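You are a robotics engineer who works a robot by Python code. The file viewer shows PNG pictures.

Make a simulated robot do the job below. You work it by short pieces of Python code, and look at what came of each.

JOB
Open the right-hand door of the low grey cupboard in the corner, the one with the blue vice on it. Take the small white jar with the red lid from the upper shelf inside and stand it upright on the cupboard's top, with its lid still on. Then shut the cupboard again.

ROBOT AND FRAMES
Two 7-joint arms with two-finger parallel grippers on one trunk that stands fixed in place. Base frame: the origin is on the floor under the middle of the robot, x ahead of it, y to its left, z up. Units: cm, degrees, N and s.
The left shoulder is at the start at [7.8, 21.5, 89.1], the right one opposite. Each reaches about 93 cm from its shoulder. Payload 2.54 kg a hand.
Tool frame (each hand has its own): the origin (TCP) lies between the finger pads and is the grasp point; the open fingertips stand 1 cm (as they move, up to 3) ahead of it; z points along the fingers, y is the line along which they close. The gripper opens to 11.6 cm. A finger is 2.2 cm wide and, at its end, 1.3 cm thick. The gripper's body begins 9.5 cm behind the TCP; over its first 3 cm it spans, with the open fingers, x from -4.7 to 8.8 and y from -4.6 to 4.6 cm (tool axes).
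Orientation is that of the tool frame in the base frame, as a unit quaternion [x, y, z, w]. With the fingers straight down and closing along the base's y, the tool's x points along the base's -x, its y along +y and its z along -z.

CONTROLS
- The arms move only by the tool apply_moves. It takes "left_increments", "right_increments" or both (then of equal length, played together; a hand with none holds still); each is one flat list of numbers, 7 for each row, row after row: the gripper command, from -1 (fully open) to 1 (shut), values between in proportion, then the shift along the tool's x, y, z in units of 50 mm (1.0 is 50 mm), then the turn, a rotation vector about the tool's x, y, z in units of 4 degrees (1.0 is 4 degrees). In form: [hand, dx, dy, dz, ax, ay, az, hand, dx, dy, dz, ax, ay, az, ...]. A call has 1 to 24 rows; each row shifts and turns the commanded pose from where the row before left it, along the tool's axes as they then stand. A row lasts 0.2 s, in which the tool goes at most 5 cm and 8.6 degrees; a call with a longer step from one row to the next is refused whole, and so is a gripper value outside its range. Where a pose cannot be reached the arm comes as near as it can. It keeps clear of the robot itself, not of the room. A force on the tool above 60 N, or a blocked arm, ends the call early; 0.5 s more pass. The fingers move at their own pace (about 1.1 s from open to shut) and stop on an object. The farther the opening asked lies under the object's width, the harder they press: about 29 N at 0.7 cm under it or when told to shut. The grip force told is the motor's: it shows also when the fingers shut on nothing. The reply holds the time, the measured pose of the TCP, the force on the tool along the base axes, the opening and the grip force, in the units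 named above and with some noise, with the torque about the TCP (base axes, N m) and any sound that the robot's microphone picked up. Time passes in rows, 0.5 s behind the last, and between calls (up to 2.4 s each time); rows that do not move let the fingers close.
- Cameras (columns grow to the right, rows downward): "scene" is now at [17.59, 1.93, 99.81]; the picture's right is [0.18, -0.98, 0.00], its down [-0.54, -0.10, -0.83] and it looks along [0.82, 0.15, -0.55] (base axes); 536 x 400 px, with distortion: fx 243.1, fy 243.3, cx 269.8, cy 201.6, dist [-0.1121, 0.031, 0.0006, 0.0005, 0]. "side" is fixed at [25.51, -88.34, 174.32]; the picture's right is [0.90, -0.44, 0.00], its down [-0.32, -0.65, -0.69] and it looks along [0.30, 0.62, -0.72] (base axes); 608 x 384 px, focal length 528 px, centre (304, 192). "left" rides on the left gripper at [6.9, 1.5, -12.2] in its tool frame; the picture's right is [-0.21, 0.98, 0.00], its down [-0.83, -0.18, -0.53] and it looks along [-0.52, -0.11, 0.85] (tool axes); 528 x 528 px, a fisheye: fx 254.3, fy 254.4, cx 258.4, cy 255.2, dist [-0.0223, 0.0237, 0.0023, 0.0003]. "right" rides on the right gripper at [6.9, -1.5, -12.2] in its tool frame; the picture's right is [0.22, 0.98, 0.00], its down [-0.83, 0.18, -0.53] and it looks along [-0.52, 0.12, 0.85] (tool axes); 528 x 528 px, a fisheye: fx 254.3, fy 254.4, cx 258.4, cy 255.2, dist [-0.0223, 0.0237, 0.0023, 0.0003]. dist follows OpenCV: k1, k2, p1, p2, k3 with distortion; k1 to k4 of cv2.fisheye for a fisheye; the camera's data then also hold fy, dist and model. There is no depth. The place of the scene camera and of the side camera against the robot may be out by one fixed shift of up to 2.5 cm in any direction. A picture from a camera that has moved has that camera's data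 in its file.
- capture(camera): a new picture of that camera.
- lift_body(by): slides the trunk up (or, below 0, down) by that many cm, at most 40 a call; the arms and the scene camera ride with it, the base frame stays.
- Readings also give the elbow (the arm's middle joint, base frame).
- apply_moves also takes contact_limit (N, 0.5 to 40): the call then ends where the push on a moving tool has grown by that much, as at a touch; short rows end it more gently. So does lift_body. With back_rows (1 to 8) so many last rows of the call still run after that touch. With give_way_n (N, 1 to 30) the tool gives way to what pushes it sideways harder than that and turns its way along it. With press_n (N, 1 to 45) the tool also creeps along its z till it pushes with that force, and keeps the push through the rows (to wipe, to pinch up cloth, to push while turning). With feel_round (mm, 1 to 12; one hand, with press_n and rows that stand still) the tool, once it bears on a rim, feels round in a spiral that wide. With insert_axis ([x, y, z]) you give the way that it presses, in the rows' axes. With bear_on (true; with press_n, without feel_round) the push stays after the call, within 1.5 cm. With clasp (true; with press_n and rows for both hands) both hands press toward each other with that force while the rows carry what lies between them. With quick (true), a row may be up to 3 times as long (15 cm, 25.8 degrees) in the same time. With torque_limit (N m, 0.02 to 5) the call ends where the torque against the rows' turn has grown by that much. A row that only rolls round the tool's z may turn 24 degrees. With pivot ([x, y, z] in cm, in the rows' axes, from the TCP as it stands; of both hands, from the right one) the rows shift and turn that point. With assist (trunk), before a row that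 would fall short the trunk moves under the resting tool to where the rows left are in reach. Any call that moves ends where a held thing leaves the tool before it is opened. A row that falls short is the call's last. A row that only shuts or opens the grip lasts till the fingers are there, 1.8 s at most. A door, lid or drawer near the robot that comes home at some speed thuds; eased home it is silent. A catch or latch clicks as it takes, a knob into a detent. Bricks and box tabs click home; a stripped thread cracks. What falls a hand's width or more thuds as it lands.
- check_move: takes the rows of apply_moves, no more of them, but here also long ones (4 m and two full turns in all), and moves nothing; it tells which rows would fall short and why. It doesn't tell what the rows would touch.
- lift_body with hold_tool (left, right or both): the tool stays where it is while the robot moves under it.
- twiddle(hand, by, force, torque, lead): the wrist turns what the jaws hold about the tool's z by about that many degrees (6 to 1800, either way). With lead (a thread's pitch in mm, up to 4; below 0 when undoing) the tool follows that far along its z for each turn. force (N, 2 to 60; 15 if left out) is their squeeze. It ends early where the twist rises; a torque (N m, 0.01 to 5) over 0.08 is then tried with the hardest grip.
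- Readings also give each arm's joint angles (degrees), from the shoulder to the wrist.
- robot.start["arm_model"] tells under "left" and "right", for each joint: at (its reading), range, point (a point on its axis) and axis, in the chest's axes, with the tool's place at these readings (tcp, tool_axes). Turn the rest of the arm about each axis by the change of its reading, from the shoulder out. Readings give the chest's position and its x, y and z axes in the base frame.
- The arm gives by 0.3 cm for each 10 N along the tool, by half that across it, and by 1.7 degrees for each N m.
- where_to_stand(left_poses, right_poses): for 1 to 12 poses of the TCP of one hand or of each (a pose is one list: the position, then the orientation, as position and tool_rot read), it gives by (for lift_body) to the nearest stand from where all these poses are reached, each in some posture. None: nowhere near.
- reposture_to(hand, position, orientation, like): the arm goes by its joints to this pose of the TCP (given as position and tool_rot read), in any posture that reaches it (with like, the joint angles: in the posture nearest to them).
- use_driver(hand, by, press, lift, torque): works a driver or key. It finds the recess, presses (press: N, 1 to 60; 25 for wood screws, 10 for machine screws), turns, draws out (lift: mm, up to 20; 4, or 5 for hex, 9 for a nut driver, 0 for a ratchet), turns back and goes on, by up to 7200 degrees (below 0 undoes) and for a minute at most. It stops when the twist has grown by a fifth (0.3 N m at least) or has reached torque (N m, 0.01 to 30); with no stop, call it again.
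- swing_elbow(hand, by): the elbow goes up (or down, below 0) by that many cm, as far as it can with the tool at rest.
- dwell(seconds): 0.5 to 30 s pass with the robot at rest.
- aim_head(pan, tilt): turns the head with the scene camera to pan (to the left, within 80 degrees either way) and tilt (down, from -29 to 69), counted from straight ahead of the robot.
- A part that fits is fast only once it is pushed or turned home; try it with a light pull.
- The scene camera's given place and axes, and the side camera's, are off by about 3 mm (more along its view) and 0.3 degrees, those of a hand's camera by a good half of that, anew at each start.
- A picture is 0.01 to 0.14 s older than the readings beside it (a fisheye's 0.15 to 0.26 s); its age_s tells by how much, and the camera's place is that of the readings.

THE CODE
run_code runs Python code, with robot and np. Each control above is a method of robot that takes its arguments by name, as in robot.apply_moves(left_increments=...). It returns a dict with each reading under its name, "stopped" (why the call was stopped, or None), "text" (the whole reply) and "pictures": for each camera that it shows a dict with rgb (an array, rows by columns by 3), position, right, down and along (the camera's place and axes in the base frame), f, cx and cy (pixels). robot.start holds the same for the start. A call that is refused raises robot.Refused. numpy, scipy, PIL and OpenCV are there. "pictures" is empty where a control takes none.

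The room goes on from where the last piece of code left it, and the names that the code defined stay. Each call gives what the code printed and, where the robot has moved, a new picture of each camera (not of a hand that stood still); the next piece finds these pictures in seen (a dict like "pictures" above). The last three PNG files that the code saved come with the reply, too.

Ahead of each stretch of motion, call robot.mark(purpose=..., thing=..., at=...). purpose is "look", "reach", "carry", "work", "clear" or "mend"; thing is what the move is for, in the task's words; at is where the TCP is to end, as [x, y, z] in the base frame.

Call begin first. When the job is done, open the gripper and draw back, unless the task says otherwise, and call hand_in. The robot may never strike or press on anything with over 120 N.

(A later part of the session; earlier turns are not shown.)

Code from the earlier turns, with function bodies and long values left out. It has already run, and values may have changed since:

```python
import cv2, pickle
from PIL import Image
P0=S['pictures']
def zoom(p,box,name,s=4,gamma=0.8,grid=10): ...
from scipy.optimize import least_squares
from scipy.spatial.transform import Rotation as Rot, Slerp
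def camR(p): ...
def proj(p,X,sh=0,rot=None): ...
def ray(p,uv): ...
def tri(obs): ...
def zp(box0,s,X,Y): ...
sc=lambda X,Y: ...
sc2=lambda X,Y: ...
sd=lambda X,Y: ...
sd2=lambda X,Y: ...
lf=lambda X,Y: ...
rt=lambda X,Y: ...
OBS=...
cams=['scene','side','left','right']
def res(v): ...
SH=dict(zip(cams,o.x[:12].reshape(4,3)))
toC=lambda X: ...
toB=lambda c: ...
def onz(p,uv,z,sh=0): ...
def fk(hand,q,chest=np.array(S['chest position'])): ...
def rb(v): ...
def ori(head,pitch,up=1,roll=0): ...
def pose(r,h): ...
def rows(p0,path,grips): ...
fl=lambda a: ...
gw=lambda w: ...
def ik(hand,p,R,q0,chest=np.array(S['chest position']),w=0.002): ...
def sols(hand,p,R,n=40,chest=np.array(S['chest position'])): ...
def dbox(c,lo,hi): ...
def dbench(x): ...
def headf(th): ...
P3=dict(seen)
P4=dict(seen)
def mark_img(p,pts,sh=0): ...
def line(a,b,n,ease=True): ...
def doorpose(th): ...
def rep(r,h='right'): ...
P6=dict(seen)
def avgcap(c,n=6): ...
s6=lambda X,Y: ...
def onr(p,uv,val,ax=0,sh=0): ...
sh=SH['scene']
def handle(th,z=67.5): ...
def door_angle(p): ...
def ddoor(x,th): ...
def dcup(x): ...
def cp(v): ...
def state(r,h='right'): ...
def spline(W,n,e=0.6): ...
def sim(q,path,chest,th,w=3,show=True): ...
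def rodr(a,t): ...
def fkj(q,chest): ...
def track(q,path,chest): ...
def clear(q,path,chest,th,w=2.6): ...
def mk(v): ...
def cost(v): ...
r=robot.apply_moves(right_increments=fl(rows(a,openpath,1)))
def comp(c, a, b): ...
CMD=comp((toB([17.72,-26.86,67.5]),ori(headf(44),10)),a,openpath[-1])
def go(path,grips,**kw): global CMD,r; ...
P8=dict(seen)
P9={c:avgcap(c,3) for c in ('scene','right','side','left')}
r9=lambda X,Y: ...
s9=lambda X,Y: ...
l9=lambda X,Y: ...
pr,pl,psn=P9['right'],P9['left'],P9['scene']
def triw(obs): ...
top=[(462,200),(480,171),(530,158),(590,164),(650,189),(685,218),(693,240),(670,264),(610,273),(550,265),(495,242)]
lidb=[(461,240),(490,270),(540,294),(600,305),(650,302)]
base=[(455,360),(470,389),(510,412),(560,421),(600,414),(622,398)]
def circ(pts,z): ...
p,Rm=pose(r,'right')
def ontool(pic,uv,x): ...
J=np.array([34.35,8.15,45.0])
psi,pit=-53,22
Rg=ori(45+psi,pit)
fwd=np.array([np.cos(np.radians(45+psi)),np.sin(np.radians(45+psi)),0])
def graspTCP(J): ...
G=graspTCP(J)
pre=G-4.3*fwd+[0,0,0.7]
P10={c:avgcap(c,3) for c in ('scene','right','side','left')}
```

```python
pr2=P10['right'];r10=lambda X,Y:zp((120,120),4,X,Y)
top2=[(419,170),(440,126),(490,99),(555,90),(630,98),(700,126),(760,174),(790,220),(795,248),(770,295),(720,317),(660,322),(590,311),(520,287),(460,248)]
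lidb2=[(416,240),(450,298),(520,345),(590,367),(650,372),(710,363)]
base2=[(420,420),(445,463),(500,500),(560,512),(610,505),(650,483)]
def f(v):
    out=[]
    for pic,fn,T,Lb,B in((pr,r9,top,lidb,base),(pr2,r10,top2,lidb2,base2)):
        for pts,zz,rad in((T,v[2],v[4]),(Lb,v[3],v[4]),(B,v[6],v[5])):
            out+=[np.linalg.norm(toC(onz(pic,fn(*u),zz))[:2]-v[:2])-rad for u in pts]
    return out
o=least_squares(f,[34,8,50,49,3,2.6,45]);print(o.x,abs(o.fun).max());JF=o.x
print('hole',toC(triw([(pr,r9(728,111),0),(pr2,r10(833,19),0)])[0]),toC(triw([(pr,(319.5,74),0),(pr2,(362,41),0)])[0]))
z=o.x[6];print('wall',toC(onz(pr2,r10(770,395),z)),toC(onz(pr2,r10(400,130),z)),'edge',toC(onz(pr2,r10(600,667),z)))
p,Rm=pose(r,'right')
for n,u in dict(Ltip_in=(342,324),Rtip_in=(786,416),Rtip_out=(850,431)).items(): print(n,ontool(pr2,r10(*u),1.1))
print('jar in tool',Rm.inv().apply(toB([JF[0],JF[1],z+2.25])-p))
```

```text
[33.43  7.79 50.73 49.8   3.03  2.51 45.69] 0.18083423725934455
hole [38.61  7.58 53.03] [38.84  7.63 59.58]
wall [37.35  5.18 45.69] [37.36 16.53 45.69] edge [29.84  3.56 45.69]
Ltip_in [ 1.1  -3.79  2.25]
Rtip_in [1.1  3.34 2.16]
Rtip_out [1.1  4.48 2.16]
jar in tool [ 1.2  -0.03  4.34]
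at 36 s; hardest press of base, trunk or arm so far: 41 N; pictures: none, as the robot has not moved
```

```python
def lid_outline(pic,box):
    x0,y0,x1,y1=box;a=pic['rgb'][y0:y1,x0:x1].astype(np.float32);red=a[...,0]-(a[...,1]+a[...,2])/2
    s=8;u=cv2.resize(red,None,fx=s,fy=s,interpolation=cv2.INTER_CUBIC)
    loc=cv2.dilate(u,np.ones((s*6+1,s*6+1),np.uint8))
    m=((u>0.5*loc+1)&(u>18)).astype(np.uint8)
    c=max(cv2.findContours(m,cv2.RETR_EXTERNAL,cv2.CHAIN_APPROX_NONE)[0],key=cv2.contourArea)[:,0]
    return (c+.5)/s-.5+[x0,y0]
ANG=np.linspace(0,2*np.pi,16,endpoint=False);DIRS=np.c_[np.cos(ANG),np.sin(ANG)]
sup=lambda pts:(pts@DIRS.T).max(0)
LO=[('right',pr,sup(lid_outline(pr,(220,125,310,190)))),('right',pr2,sup(lid_outline(pr2,(210,130,335,225)))),('left',pl,sup(lid_outline(pl,(218,294,252,324)))),('scene',P6['scene'],sup(lid_outline(P6['scene'],(278,202,310,226))))]
ca=np.linspace(0,2*np.pi,90,endpoint=False)
def lidpts(j): return np.concatenate([toB(np.c_[j[0]+j[4]*np.cos(ca),j[1]+j[4]*np.sin(ca),np.full(90,zz)]) for zz in (j[2],j[3])])
OB=[(n,c,P0[c],uv) for n in OBS for c,uv in OBS[n].items()]
r4=lambda X,Y:zp((130,30),4,X,Y);s4=lambda X,Y:zp((180,130),5,X,Y);l4=lambda X,Y:zp((160,190),5,X,Y);r3=lambda X,Y:zp((0,110),4,X,Y);sd8=lambda X,Y:zp((262,185),8,X,Y);r9b=lambda X,Y:zp((0,70),3,X,Y)
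OB+=[('hR_top','right',P4['right'],r4(616,316)),('hL_top','right',P4['right'],r4(138,243)),('hR_bot','right',P4['right'],r4(453,946)),('gap_front','right',P4['right'],r4(438,68)),
('hR_top','scene',P4['scene'],s4(346,185)),('hL_top','scene',P4['scene'],s4(134,244)),('hR_bot','scene',P4['scene'],s4(358,557)),('gap_front','scene',P4['scene'],s4(174,70)),
('hR_top','left',P4['left'],l4(441,496)),('hL_top','left',P4['left'],l4(584,321)),('gap_front','left',P4['left'],l4(605,539)),('gap_back','left',P4['left'],l4(650,560)),
('hR_top','right',P3['right'],r3(922,815)),('hL_top','right',P3['right'],r3(665,763)),('gap_front','right',P3['right'],r3(821,619)),('gap_back','right',P3['right'],r3(828,584)),('plate_fr','right',P3['right'],r3(935,469)),('plate_br','right',P3['right'],r3(959,356)),('plate_bl','right',P3['right'],r3(707,311)),('brushhole','right',P3['right'],r3(1124,457)),
('ftip','right',pr,r9b(317,75)),('ftip','scene',psn,s9(246,378)),('ftip','left',pl,l9(739,664)),('ftip','side',P8['side'],sd8(642,103)),
('ytip','right',pr,r9b(262,875)),('ytip','side',P8['side'],sd8(299,568)),
('hole','right',pr,r9(728,111)),('hole','right',pr2,r10(833,19)),('hole','scene',psn,s9(538,374)),
('hole2','right',pr,(319.5,74)),('hole2','right',pr2,(362,41)),('hole2','scene',psn,s9(543,269)),('hole2','left',pl,l9(528,834)),
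('hole3','right',pr,(338.7,16.5)),('hole3','scene',psn,s9(553,158)),('hole3','left',pl,l9(518,914)),
('corner','right',pr,r9(737,408)),('corner','left',pl,l9(506,658)),('corner','scene',P6['scene'],s6(868,425)),
('w1','right',pr2,r10(770,395)),('w2','right',pr2,r10(400,130)),('w3','right',pr,r9(662,345)),
('e1','right',pr,r9(232,690)),('e2','right',pr2,r10(600,667)),('e3','side',P8['side'],sd8(400,424)),('e4','scene',P6['scene'],s6(110,885)),('e5','right',pr,r9b(100,862))]
def darkc(pic,uv,k=3):
    x,y=np.round(uv).astype(int);a=pic['rgb'][y-k:y+k+1,x-k:x+k+1].astype(float).mean(2);w=np.maximum(0,np.median(a)-a-4);Y,X=np.mgrid[-k:k+1,-k:k+1];return (x+(w*X).sum()/w.sum(),y+(w*Y).sum()/w.sum())
OB=[(n,c,p_,darkc(p_,uv,5) if n.startswith('hole') and c=='right' else uv) for n,c,p_,uv in OB]
nm=sorted({o[0] for o in OB});ix={n:i for i,n in enumerate(nm)}
X0=np.array([tri([(p_,uv,SH[c]) for n2,c,p_,uv in OB if n2==n]) if n[0] not in 'we' else [onz(p_,uv,45,SH[c]) for n2,c,p_,uv in OB if n2==n][0] for n in nm])
def unpack(v):
    return dict(zip(cams,v[:12].reshape(4,3))),dict(zip(cams,v[12:24].reshape(4,3)/57.3)),v[24:27],v[27:32],v[32:].reshape(-1,3)
def prj(c,p_,X,U):
    t,ro,g=U[:3];return proj(p_,X,t[c]@camR(p_)+(g if c in('scene','side') else 0),ro[c])
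def res2(v):
    U=unpack(v);j,X=U[3],U[4];out=[]
    for n,c,p_,uv in OB: out+=list((prj(c,p_,X[ix[n]],U)-uv)/.5)
    for c,p_,s_ in LO: out+=list((sup(prj(c,p_,lidpts(j),U))-s_)/.8)
    C={n:toC(X[ix[n]]) for n in nm}
    out+=[(C[n][0]-C['corner'][0])/.05 for n in('hole','hole2','hole3','w1','w2','w3')]+[(C[n][2]-C['corner'][2])/.03 for n in nm if n[0] in 'we']+[(C[n][1]-C['corner'][1])/.08 for n in nm if n[0]=='e']
    return np.r_[out,v[:6]/.35,v[6:12]/.18,v[12:18]/.3,v[18:24]/.2,v[24:27]/1.5]
o=least_squares(res2,np.r_[np.zeros(24),SH['scene'],JF[:5],X0.ravel()],loss='soft_l1',max_nfev=25)
U=unpack(o.x);print(U[0],{k:v*57.3 for k,v in U[1].items()},U[2]);print('lid',U[3])
for n in('corner','hole','hole2','hole3','ftip','gap_back','cornR_back','hR_top','plate_fl'): print(n,toC(U[4][ix[n]]))
for c,p_,s_ in LO: print(c,(sup(prj(c,p_,lidpts(U[3]),U))-s_).round(1))
print([(n,c,(prj(c,p_,U[4][ix[n]],U)-uv).round(1).tolist()) for n,c,p_,uv in OB if abs(prj(c,p_,U[4][ix[n]],U)-uv).max()>1])
```

```text
{'scene': array([-0.06, -0.  ,  0.21]), 'side': array([-0.06,  0.07, -0.07]), 'left': array([ 0.07,  0.05, -0.17]), 'right': array([ 0.13, -0.07, -0.1 ])} {'scene': array([-0.09, -0.09,  0.12]), 'side': array([ 0.02, -0.16,  0.24]), 'left': array([ 0.18,  0.04, -0.11]), 'right': array([0.28, 0.14, 0.51])} [-0.74 -0.44 -1.68]
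lid [33.72  7.94 50.57 49.53  3.04]
corner [38.2   3.63 44.98]
hole [38.2   7.42 53.2 ]
hole2 [38.19  7.41 59.64]
hole3 [38.2   7.34 66.03]
ftip [19.4  11.31 57.66]
gap_back [ 0.    2.07 80.07]
cornR_back [39.8   2.17 80.1 ]
hR_top [ 4.76 -3.61 75.48]
plate_fl [-8.98  7.63 81.54]
right [-0.7 -0.4 -0.1 -0.2  0.2  0.4  0.7  1.3  1.8  0.5  0.5  0.2  0.1 -0.4 -0.5 -0.8]
right [ 0.2  0.   0.3 -0.2 -0.3 -0.8 -0.8 -1.   0.3 -1.2 -0.8 -0.3  0.1  0.2  0.3  0.4]
left [-0.1 -0.1 -0.1 -0.2 -0.1 -0.2 -0.   0.2  0.2  0.4  0.6  0.6  0.5  0.4  0.4  0.4]
scene [0.2 0.7 0.6 0.2 0.2 0.5 0.8 0.9 0.5 0.6 0.5 0.3 0.3 0.2 0.2 0.2]
[('hR_top', 'right', [-2.3, -2.1]), ('hR_bot', 'right', [0.5, 1.2]), ('gap_bot', 'scene', [0.0, -1.4]), ('gap_bot', 'right', [0.4, -1.1]), ('cornR_front', 'left', [0.4, 1.1]), ('plate_fl', 'left', [-0.1, 1.1]), ('corner', 'right', [0.4, 1.1]), ('corner', 'left', [-1.0, 0.9]), ('w3', 'right', [-0.5, 1.4])]
at 36 s; hardest press of base, trunk or arm so far: 41 N; pictures: none, as the robot has not moved
```

```python
J=np.array([33.8,7.95,45.25]);G=toB(J+[0,0,2.25])-Rg.apply([0,0.1,1.2])
robot.mark(purpose="reach",thing="small white jar with the red lid",at=fl(G))
path=[(G-d*fwd+[0,0,dz],Rg) for d,dz in((3.4,.35),(2.2,.1),(1,0),(0,0))]
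go(path,gw(7.0),contact_limit=5);
P11={c:avgcap(c,2) for c in ('right','left')}
zoom(P11['right'],(120,130,400,370),'a.png',4,gamma=.7)
zoom(P11['left'],(180,220,300,340),'c.png',8,gamma=.7)
```

```text
stopped None | pos [32.97  7.25 47.93] elbow [  7.76 -38.55  63.18] F [-0.   -0.42 -0.5 ] M [-0.01, 0.01, 0.01] w 6.98 0.1 q [64.8, 5.7, -72.8, 41.6, -5.1, -42.4, -100.2]
   right joints allow a turn about the tool's z of: [310.0, -110.0]
   hardest press of base, trunk or arm so far: 41 N
   stops so far: 1
   aim [32.85  7.36 47.95] state [ 32.97   7.25  47.93 -53.04  21.97] rot err [ 0.04 -0.03  0.14]
at 38 s; hardest press of base, trunk or arm so far: 41 N; pictures: scene, right, side, a.png, c.png
```

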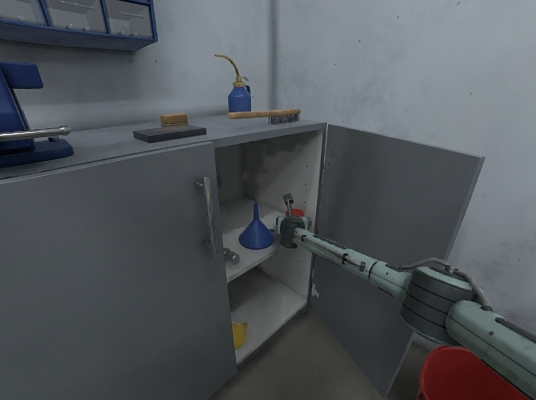

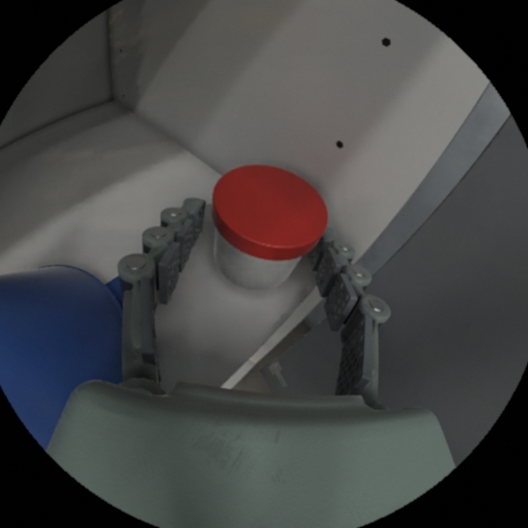

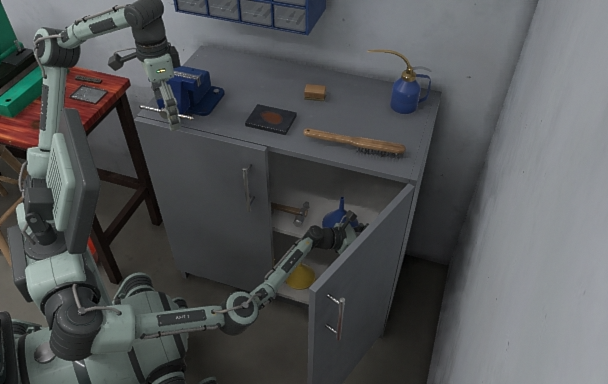

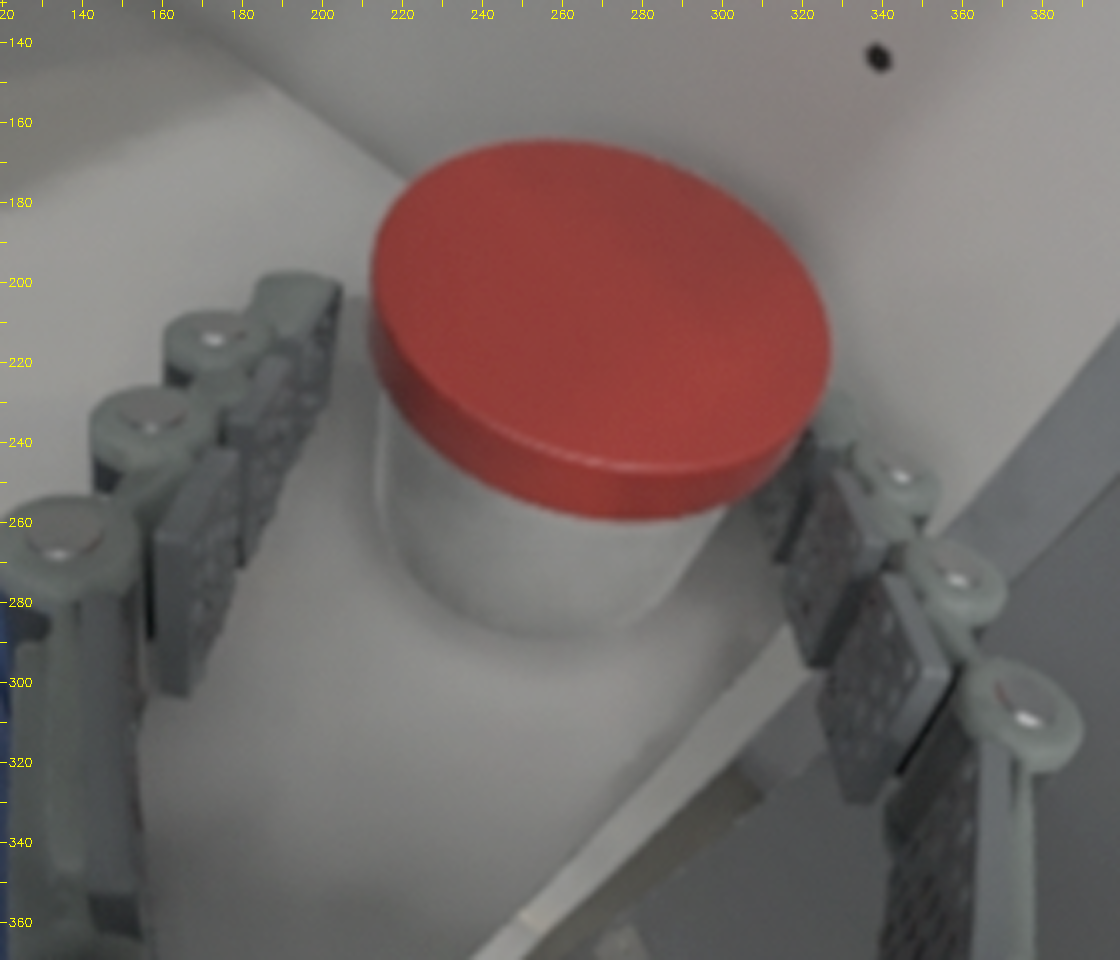

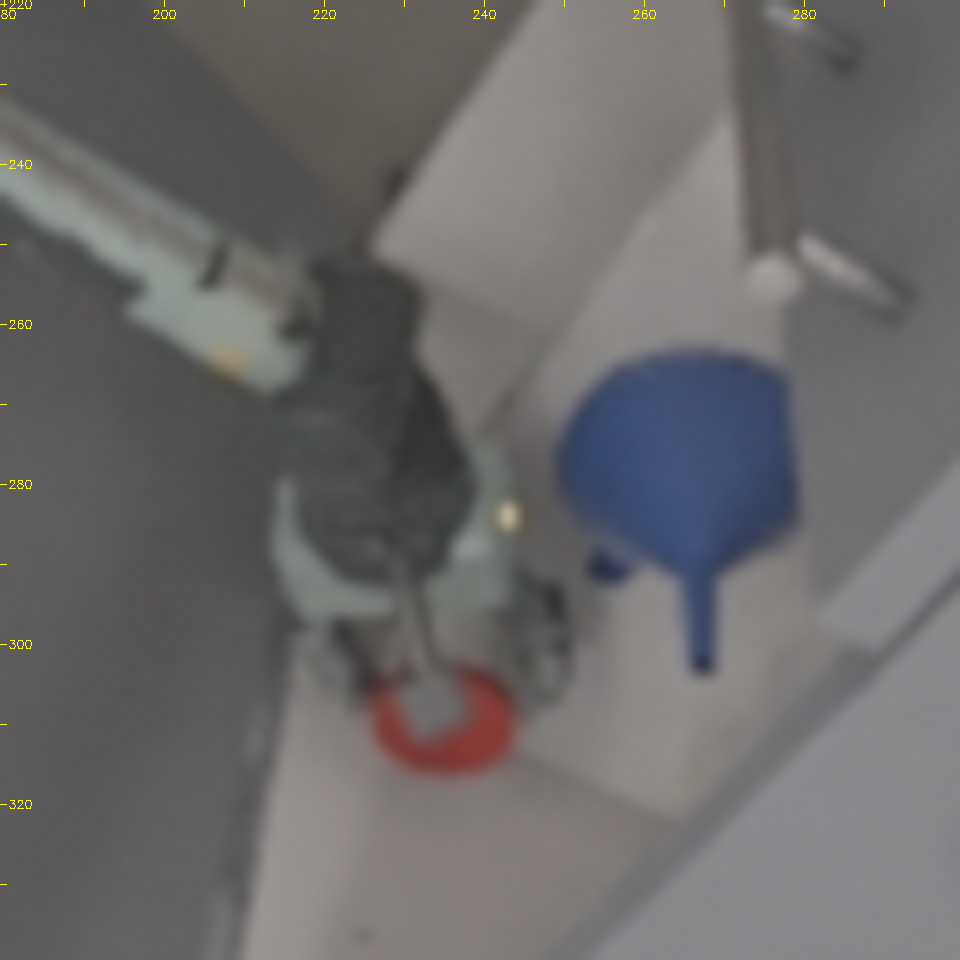

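```python
pr3=P11['right'];r11=lambda X,Y:zp((120,130),4,X,Y)
LO.append(('right',pr3,sup(lid_outline(pr3,(205,155,332,270)))))
OB+=[('hole','right',pr3,darkc(pr3,r11(879,57),7)),('hole2','right',pr3,darkc(pr3,(386,41.5),7))]
o=least_squares(res2,o.x,loss='soft_l1',max_nfev=20);U=unpack(o.x);j=U[3];print('lid',j,'corner',toC(U[4][ix['corner']]))
for c,p_,s_ in LO: print(c,(sup(prj(c,p_,lidpts(U[3]),U))-s_).round(1))
p,Rm=pose(r,'right');print('axis in tool',Rm.inv().apply(toB([j[0],j[1],47.5])-p))
print('tips',prj('right',pr3,p+Rm.apply([[1.1,-3.5,2.3],[-1.1,-3.5,2.3],[1.1,3.5,2.3],[-1.1,3.5,2.3]]),U),r10(342,324),r10(786,416),r10(744,525))
```

```text
lid [33.94  8.02 50.56 49.45  3.06] corner [38.09  3.63 45.1 ]
right [-0.1  0.2  0.4  0.2  0.3  0.1  0.1  0.4  0.8 -0.5 -0.2 -0.1  0.1 -0.1  0.  -0.1]
right [ 1.7  0.9  0.4 -0.8 -1.8 -3.2 -3.7 -4.1 -2.6 -3.5 -2.1 -0.5  0.8  1.5  2.   2.3]
left [-0.1  0.   0.1  0.1  0.3  0.2  0.2  0.3  0.2  0.3  0.4  0.4  0.3  0.2  0.3  0.4]
scene [0.4 0.9 0.8 0.4 0.2 0.4 0.7 0.7 0.3 0.4 0.4 0.4 0.4 0.4 0.4 0.4]
right [-1.  -1.4 -0.8 -0.4  0.5  0.8  1.   1.2  2.   0.4  0.3 -0.1 -0.2 -0.5 -0.8 -0.8]
axis in tool [ 0.07 -0.03  1.31]
tips [[208.34 203.6 ]
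 [204.14 234.24]
 [315.97 225.63]
 [305.77 253.67]] (205.0, 200.5) (316.0, 223.5) (305.5, 250.75)
at 38 s; hardest press of base, trunk or arm so far: 41 N; pictures: none, as the robot has not moved
```

```python
GRIP=gw(4.7)
go([CMD],GRIP);
P12={c:avgcap(c,2) for c in ('right',)}
zoom(P12['right'],(120,130,400,370),'a.png',4,gamma=.7)
# top-down maps of the cupboard top
def ortho(c,pic,z,r0=-30,r1=20,n0=-2,n1=34,s=16):
    R_,N_=np.meshgrid(np.arange(r0,r1,1/s),np.arange(n1,n0,-1/s))
    uv=prj(c,pic,toB(np.c_[R_.ravel(),N_.ravel(),np.full(R_.size,z)]),U).astype(np.float32).reshape(*R_.shape,2)
    a=cv2.remap(np.ascontiguousarray(pic['rgb']),uv[...,0],uv[...,1],cv2.INTER_CUBIC)
    for x in range(r0,r1,5): cv2.line(a,((x-r0)*s,0),((x-r0)*s,a.shape[0]),(200,200,0),1);cv2.putText(a,str(x),((x-r0)*s+2,12),0,.4,(255,255,0),1)
    for y in range(0,n1,5): cv2.line(a,(0,(n1-y)*s),(a.shape[1],(n1-y)*s),(200,200,0),1);cv2.putText(a,str(y),(2,(n1-y)*s-2),0,.4,(255,255,0),1)
    return a
Image.fromarray(ortho('side',P3['side'],80)).save('b.png');Image.fromarray(ortho('left',P0['left'],80)).save('c.png')
```

```text
stopped None | pos [32.96  7.25 48.03] elbow [  7.81 -38.2   63.5 ] F [ 0.14  0.28 -0.7 ] M [-0.02, -0.02, -0.01] w 5.62 23.1 q [64.7, 5.9, -72.8, 42.0, -5.0, -42.6, -100.2]
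   right joints allow a turn about the tool's z of: [310.0, -110.0]
   hardest press of base, trunk or arm so far: 41 N
   stops so far: 1
   aim [32.85  7.36 47.95] state [ 32.96   7.25  48.03 -53.04  21.97] rot err [ 0.04 -0.03  0.14]
at 39 s; hardest press of base, trunk or arm so far: 41 N; pictures: scene, right, side, a.png, b.png, c.png
```

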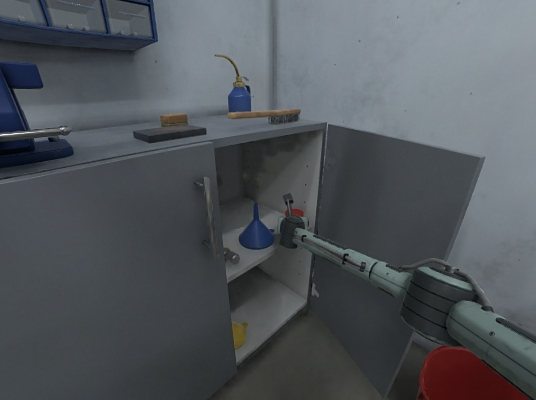

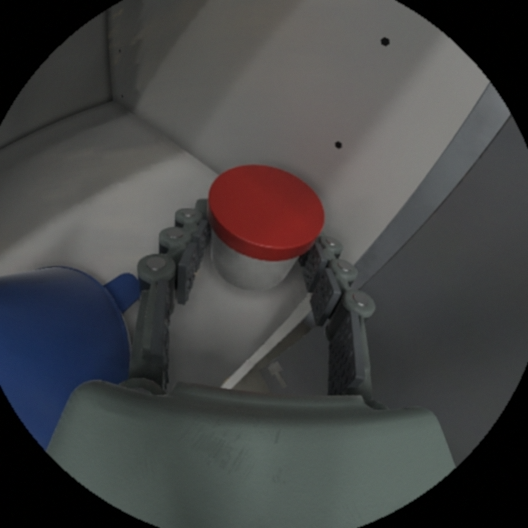

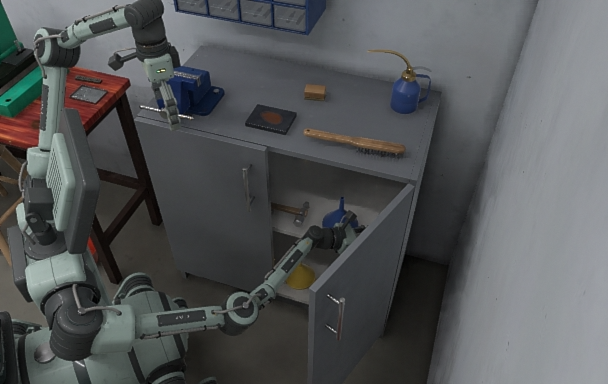

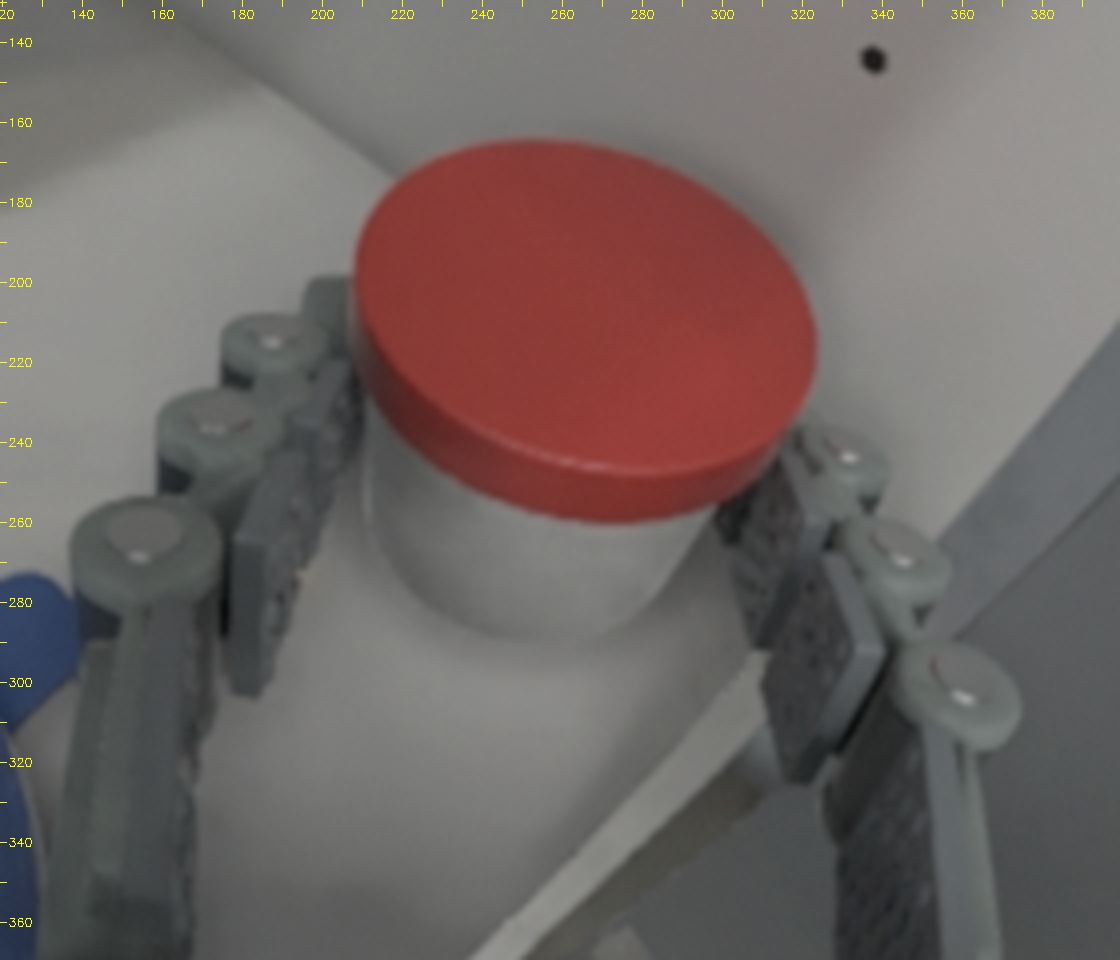

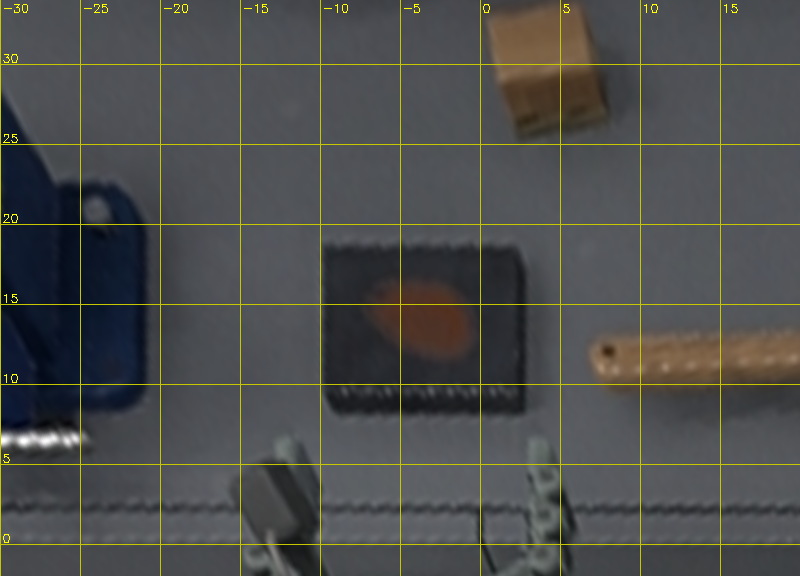

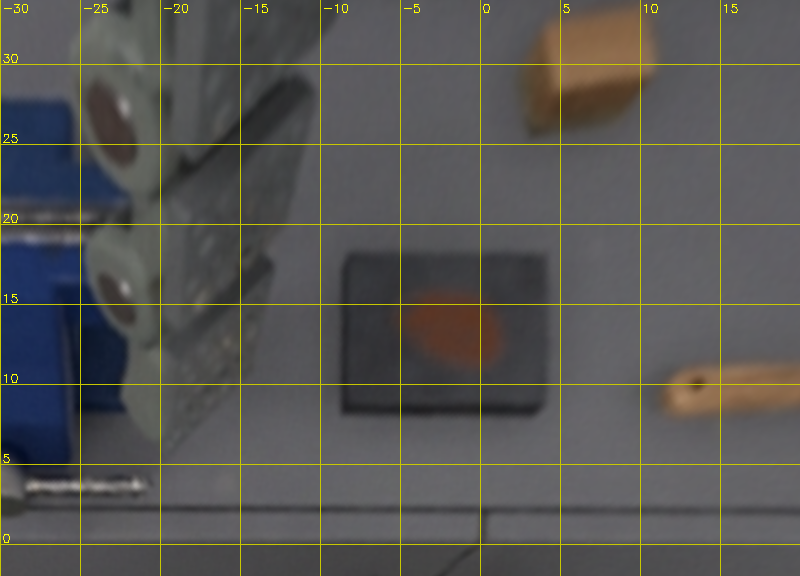

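```python
g=toC(CMD[0])
Wc=[[*g,-53,22],[31.9,6.65,50.2,-53,22],[25,0.5,55,-50,22],[16,-7,65,-38,22],[6,-9,79,-18,22],[-5,-6,87.5,2,22],[-12.8,2,88,13,22],[-14.8,6.85,84.6,15,22]]
carry=spline(Wc,27)
q=sim(r['right_joint angles'],carry,r['chest position'],70.5,5.6)
rw=rows(CMD,carry,GRIP);print(np.linalg.norm(rw[:,1:4],axis=1).max()*5,np.linalg.norm(rw[:,4:],axis=1).max()*4)
print('jar clr',np.array([dcup(p+R_.apply([0,0,1.3]))[0] for p,R_ in carry]).round(1))
L0=pose(r,'left')
for d,ang in (([0,0,10],0),([-3,3,8],0),([0,0,10],15)):
    L1=(L0[0]+d,Rot.from_rotvec(np.radians(ang)*np.array([-.83,-.56,0]))*L0[1])
    print(d,ang,robot.check_move(left_increments=fl(rows(L0,line(L0,L1,14),-1)),right_increments=fl(rows(CMD,carry[::2],GRIP)))['text'])
```

```text
[32.5  7.1 48.9] e0.0 el [  8. -39.  63.] bench 48 wall 42 | door arm 16 body 13 fing 4.8 | cup arm 16 body 8.9 fing 2.0 [  65.    7.  -73.   46.   -4.  -45. -101.]
[31.7  6.5 50.5] e0.0 el [  9. -40.  63.] bench 47 wall 43 | door arm 15 body 13 fing 4.6 | cup arm 16 body 10.6 fing 2.8 [  65.   10.  -72.   52.   -3.  -49. -103.]
[29.8  4.9 52.1] e0.0 el [ 11. -42.  63.] bench 45 wall 45 | door arm 14 body 15 fing 5.0 | cup arm 15 body 12.7 fing 4.6 [  64.   14.  -72.   63.   -2.  -55. -103.]
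[27.3  2.5 53.5] e0.0 el [ 12. -45.  63.] bench 43 wall 45 | door arm 13 body 16 fing 6.6 | cup arm 15 body 15.1 fing 7.3 [  63.   19.  -72.   75.   -1.  -60. -104.]
[24.9  0.4 55.1] e0.0 el [ 13. -47.  63.] bench 41 wall 44 | door arm 13 body 17 fing 8.1 | cup arm 15 body 15.6 fing 9.4 [  62.   23.  -72.   84.    0.  -65. -105.]
[22.8 -1.5 57. ] e0.0 el [ 14. -49.  63.] bench 39 wall 43 | door arm 13 body 18 fing 9.4 | cup arm 16 body 15.3 fing 11.4 [  62.   26.  -71.   93.    2.  -69. -106.]
[20.9 -3.5 59.1] e0.0 el [ 15. -51.  64.] bench 37 wall 42 | door arm 13 body 19 fing 10.6 | cup arm 17 body 15.5 fing 13.8 [  62.   30.  -71.  100.    4.  -71. -108.]
[19.  -5.2 61.3] e0.0 el [ 16. -53.  65.] bench 35 wall 42 | door arm 14 body 20 fing 11.7 | cup arm 19 body 16.1 fing 13.9 [  63.   33.  -70.  107.    7.  -73. -109.]
[17.1 -6.5 63.6] e0.0 el [ 16. -54.  66.] bench 34 wall 41 | door arm 14 body 21 fing 13.1 | cup arm 20 body 16.8 fing 13.5 [  64.   36.  -69.  113.   10.  -74. -111.]
[15.3 -7.2 65.9] e0.0 el [ 17. -54.  67.] bench 33 wall 40 | door arm 15 body 22 fing 14.5 | cup arm 21 body 17.1 fing 12.8 [  66.   37.  -68.  117.   14.  -75. -113.]
[13.6 -7.8 68.3] e0.0 el [ 17. -55.  68.] bench 33 wall 40 | door arm 15 body 23 fing 16.0 | cup arm 22 body 16.9 fing 11.8 [  68.   38.  -67.  120.   18.  -75. -115.]
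[11.9 -8.2 70.9] e0.0 el [ 18. -55.  69.] bench 32 wall 40 | door arm 15 body 23 fing 17.5 | cup arm 23 body 16.8 fing 10.2 [  71.   38.  -65.  122.   23.  -75. -118.]
[10.2 -8.6 73.5] e0.0 el [ 18. -55.  70.] bench 31 wall 39 | door arm 16 body 24 fing 19.0 | cup arm 25 body 17.0 fing 8.9 [  73.   39.  -63.  124.   29.  -75. -120.]
[ 8.5 -8.9 76. ] e0.0 el [ 18. -55.  72.] bench 31 wall 39 | door arm 16 body 25 fing 20.6 | cup arm 26 body 17.4 fing 8.1 [  76.   39.  -61.  125.   34.  -75. -122.]
[ 6.7 -9.  78.3] e0.0 el [ 18. -54.  73.] bench 30 wall 39 | door arm 16 body 26 fing 22.4 | cup arm 28 body 18.1 fing 7.2 [  78.   38.  -59.  126.   39.  -75. -125.]
[ 4.7 -8.9 80.3] e0.0 el [ 18. -53.  74.] bench 30 wall 39 | door arm 16 body 28 fing 24.0 | cup arm 29 body 18.7 fing 6.5 [  81.   37.  -58.  126.   44.  -74. -127.]
[ 2.6 -8.6 82.5] e0.0 el [ 18. -52.  75.] bench 31 wall 39 | door arm 15 body 29 fing 26.1 | cup arm 30 body 19.4 fing 6.5 [  83.   36.  -56.  125.   49.  -74. -129.]
[ 0.4 -8.  84.6] e0.0 el [ 18. -51.  76.] bench 32 wall 39 | door arm 15 body 31 fing 28.3 | cup arm 31 body 20.1 fing 7.1 [  85.   33.  -55.  123.   53.  -73. -132.]
[-1.9 -7.3 86.3] e0.0 el [ 18. -50.  77.] bench 33 wall 40 | door arm 14 body 33 fing 30.7 | cup arm 31 body 20.7 fing 7.8 [  87.   31.  -54.  121.   57.  -73. -134.]
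[-4.1 -6.4 87.3] e0.0 el [ 17. -48.  78.] bench 34 wall 40 | door arm 13 body 34 fing 33.0 | cup arm 31 body 20.9 fing 8.1 [  88.   28.  -54.  119.   59.  -71. -136.]
[-6.4 -5.2 87.6] e0.0 el [ 16. -46.  78.] bench 36 wall 41 | door arm 13 body 36 fing 35.3 | cup arm 31 body 20.3 fing 7.7 [  89.   25.  -54.  117.   61.  -70. -138.]
[-8.8 -3.1 87.8] e0.0 el [ 15. -44.  78.] bench 38 wall 42 | door arm 12 body 38 fing 38.0 | cup arm 29 body 18.7 fing 7.2 [  89.   21.  -55.  114.   61.  -68. -140.]
[-11.1  -0.5  88. ] e0.0 el [ 14. -42.  79.] bench 41 wall 43 | door arm 12 body 40 fing 40.7 | cup arm 27 body 16.9 fing 7.3 [  90.   17.  -57.  109.   61.  -66. -143.]
[-12.9   2.1  88. ] e0.0 el [ 13. -40.  79.] bench 43 wall 45 | door arm 12 body 41 fing 43.0 | cup arm 25 body 15.2 fing 7.3 [  90.   13.  -58.  104.   62.  -63. -146.]
[-14.    4.4  86.8] e0.0 el [ 12. -38.  78.] bench 44 wall 46 | door arm 13 body 42 fing 44.4 | cup arm 23 body 13.0 fing 6.1 [  89.   10.  -59.  101.   60.  -61. -147.]
[-14.6   6.   85.4] e0.0 el [ 11. -37.  78.] bench 45 wall 46 | door arm 14 body 43 fing 45.2 | cup arm 21 body 10.9 fing 4.7 [  88.    8.  -61.   99.   59.  -59. -148.]
[-14.8   6.8  84.6] e0.0 el [ 11. -37.  77.] bench 46 wall 47 | door arm 14 body 43 fing 45.5 | cup arm 20 body 9.9 fing 3.9 [  88.    7.  -61.   97.   58.  -58. -149.]
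3.7432881833746956 4.1742625837255884
jar clr [ 3.5  5.   6.6  8.   9.8 12.2 14.9 17.6 16.6 15.  13.3 11.7 10.6  9.9  9.7  9.3  8.2  8.   8.4  8.6  8.2  7.6  7.5  7.5  6.3  4.9  4.1]
[0, 0, 10] 0 left hand would fall short: row 7, 8, 9, 10, 11, 12, 13, 14 (row 7: joint 1, 6 at its end (1 is at the shoulder); short by 0.9 cm and 0.0 degrees; the last pose is in reach with the trunk moved by 10.0 cm; with assist the robot looks for a place from which the rows are in reach)
[-3, 3, 8] 0 left hand would fall short: row 7, 8, 9, 10, 11, 12, 13, 14 (row 7: joint 1, 6 at its end (1 is at the shoulder); short by 0.6 cm and 0.0 degrees; the last pose is in reach with the trunk moved by 10.0 cm; with assist the robot looks for a place from which the rows are in reach)
[0, 0, 10] 15 every row is in reach
at 39 s; hardest press of base, trunk or arm so far: 41 N; pictures: scene, side
```

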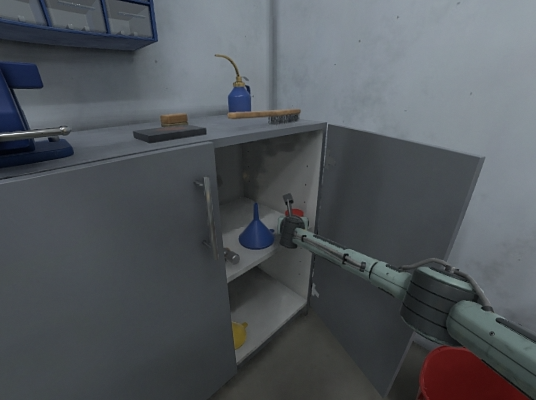

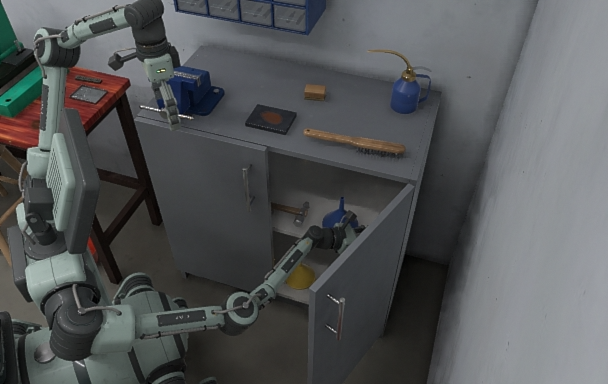

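```python
Wc=[[*g,-53,22],[31.9,6.65,50.2,-53,22],[25,0.5,55,-50,22],[16,-6.5,65,-38,22],[6,-8.8,79,-18,22],[-5,-6,86.5,2,22],[-12.8,2,86.8,13,22],[-14.8,6.85,84.4,15,22]]
carry=spline(Wc,25)
robot.mark(purpose="carry",thing="small white jar with the red lid",at=fl(toB([-14.8,6.85,83])))
go(carry[:8],GRIP);
```

```text
stopped None | pos [17.95 -5.45 62.38] elbow [ 15.97 -53.1   64.94] F [-0.28  0.14 -0.5 ] M [-0.01, -0.01, -0.01] w 5.62 28.0 q [63.4, 33.6, -69.0, 109.5, 8.5, -73.1, -110.8]
   right joints allow a turn about the tool's z of: [360.0, -120.0]
   hardest press of base, trunk or arm so far: 41 N
   stops so far: 1
   aim [17.97 -5.49 62.56] state [ 17.95  -5.45  62.38 -41.36  22.11] rot err [ 0.13  0.11 -0.1 ]
at 41 s; hardest press of base, trunk or arm so far: 41 N; pictures: scene, right, side
```

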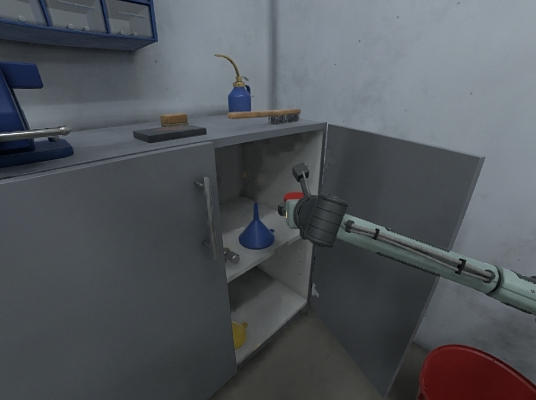

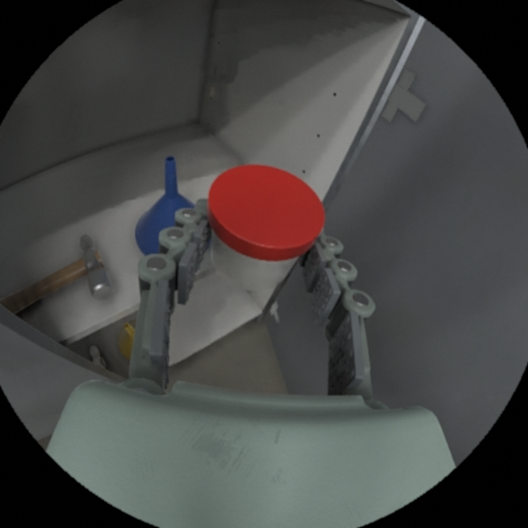

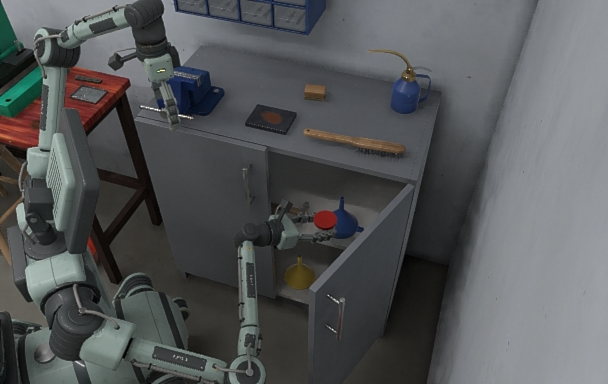

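```python
P13=dict(seen)
zoom(P13['right'],(160,140,380,330),'a.png',4,gamma=.7)
zoom(P13['side'],(262,185,392,265),'b.png',7,gamma=.7)
```

```text
at 41 s; hardest press of base, trunk or arm so far: 41 N; pictures: a.png, b.png
```

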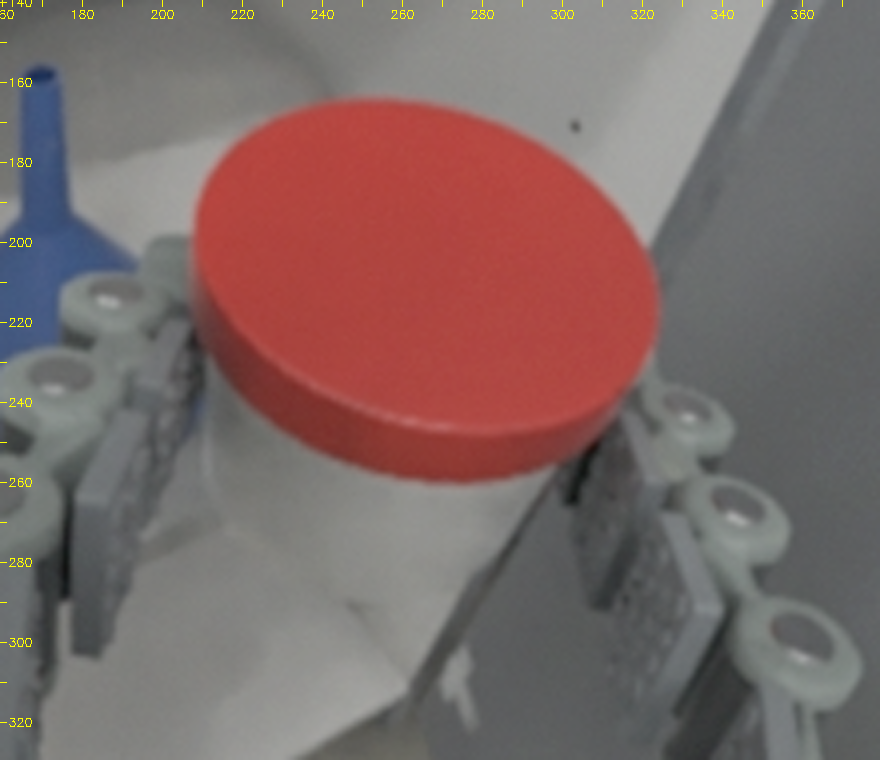

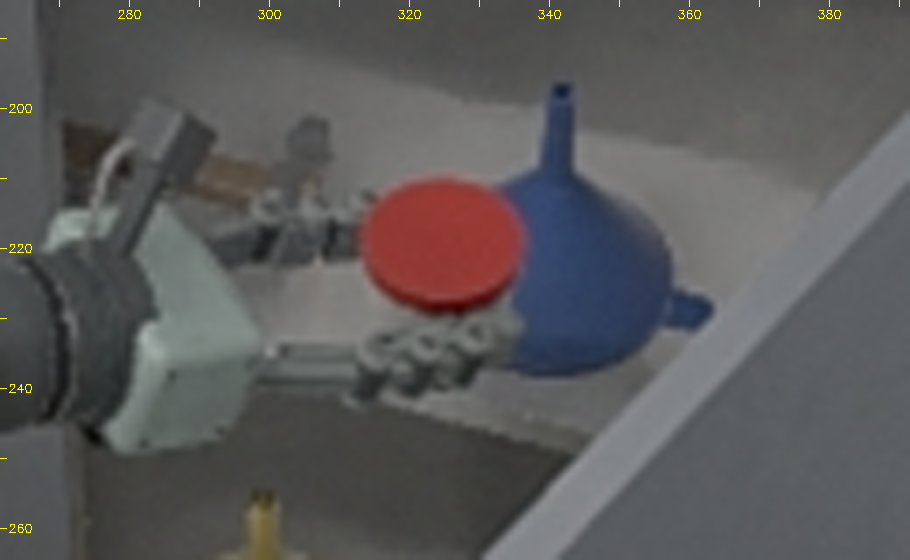

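```python
L0=pose(r,'left');L1=(L0[0]+[0,0,10],Rot.from_rotvec(np.radians(15)*np.array([-.83,-.56,0]))*L0[1])
lp=line(L0,L1,8)+[L1]*9
robot.mark(purpose="carry",thing="small white jar with the red lid",at=fl(toB([-14.8,6.85,83])))
go(carry[8:],GRIP,left_increments=fl(rows(L0,lp,-1)));rep(r,'left')
P14={c:avgcap(c,2) for c in ('right','side','left','scene')}
zoom(P14['side'],(160,60,320,190),'a.png',6,gamma=.8)
zoom(P14['right'],(60,100,460,400),'b.png',3,gamma=.8)
```

```text
stopped None | pos [-14.79   6.74  84.35] elbow [ 10.56 -36.97  77.45] F [-0.28  0.14 -0.1 ] M [-0.06, 0.02, 0.0] w 5.62 28.6 q [88.0, 7.4, -62.3, 97.3, 58.3, -57.2, -148.4]
   left joints allow a turn about the tool's z of: [220.0, -130.0]
   right joints allow a turn about the tool's z of: [350.0, -220.0]
   hardest press of base, trunk or arm so far: 41 N
   stops so far: 1
   aim [-14.8    6.85  84.4 ] state [-14.79   6.74  84.35  14.88  21.95] rot err [ 0.11 -0.05  0.01]
stopped None | pos [-16.43 -14.78 110.  ] elbow [-47.26 -14.5  109.4 ] F [-0.28  0.    0.3 ] M [0.02, -0.02, 0.0] w 11.6 0.1 q [164.0, 21.3, -113.3, 58.6, 152.1, -115.6, 46.9]
   left joints allow a turn about the tool's z of: [220.0, -130.0]
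   right joints allow a turn about the tool's z of: [350.0, -220.0]
   hardest press of base, trunk or arm so far: 41 N
   stops so far: 1
at 45 s; hardest press of base, trunk or arm so far: 41 N; pictures: scene, right, left, side, a.png, b.png
```

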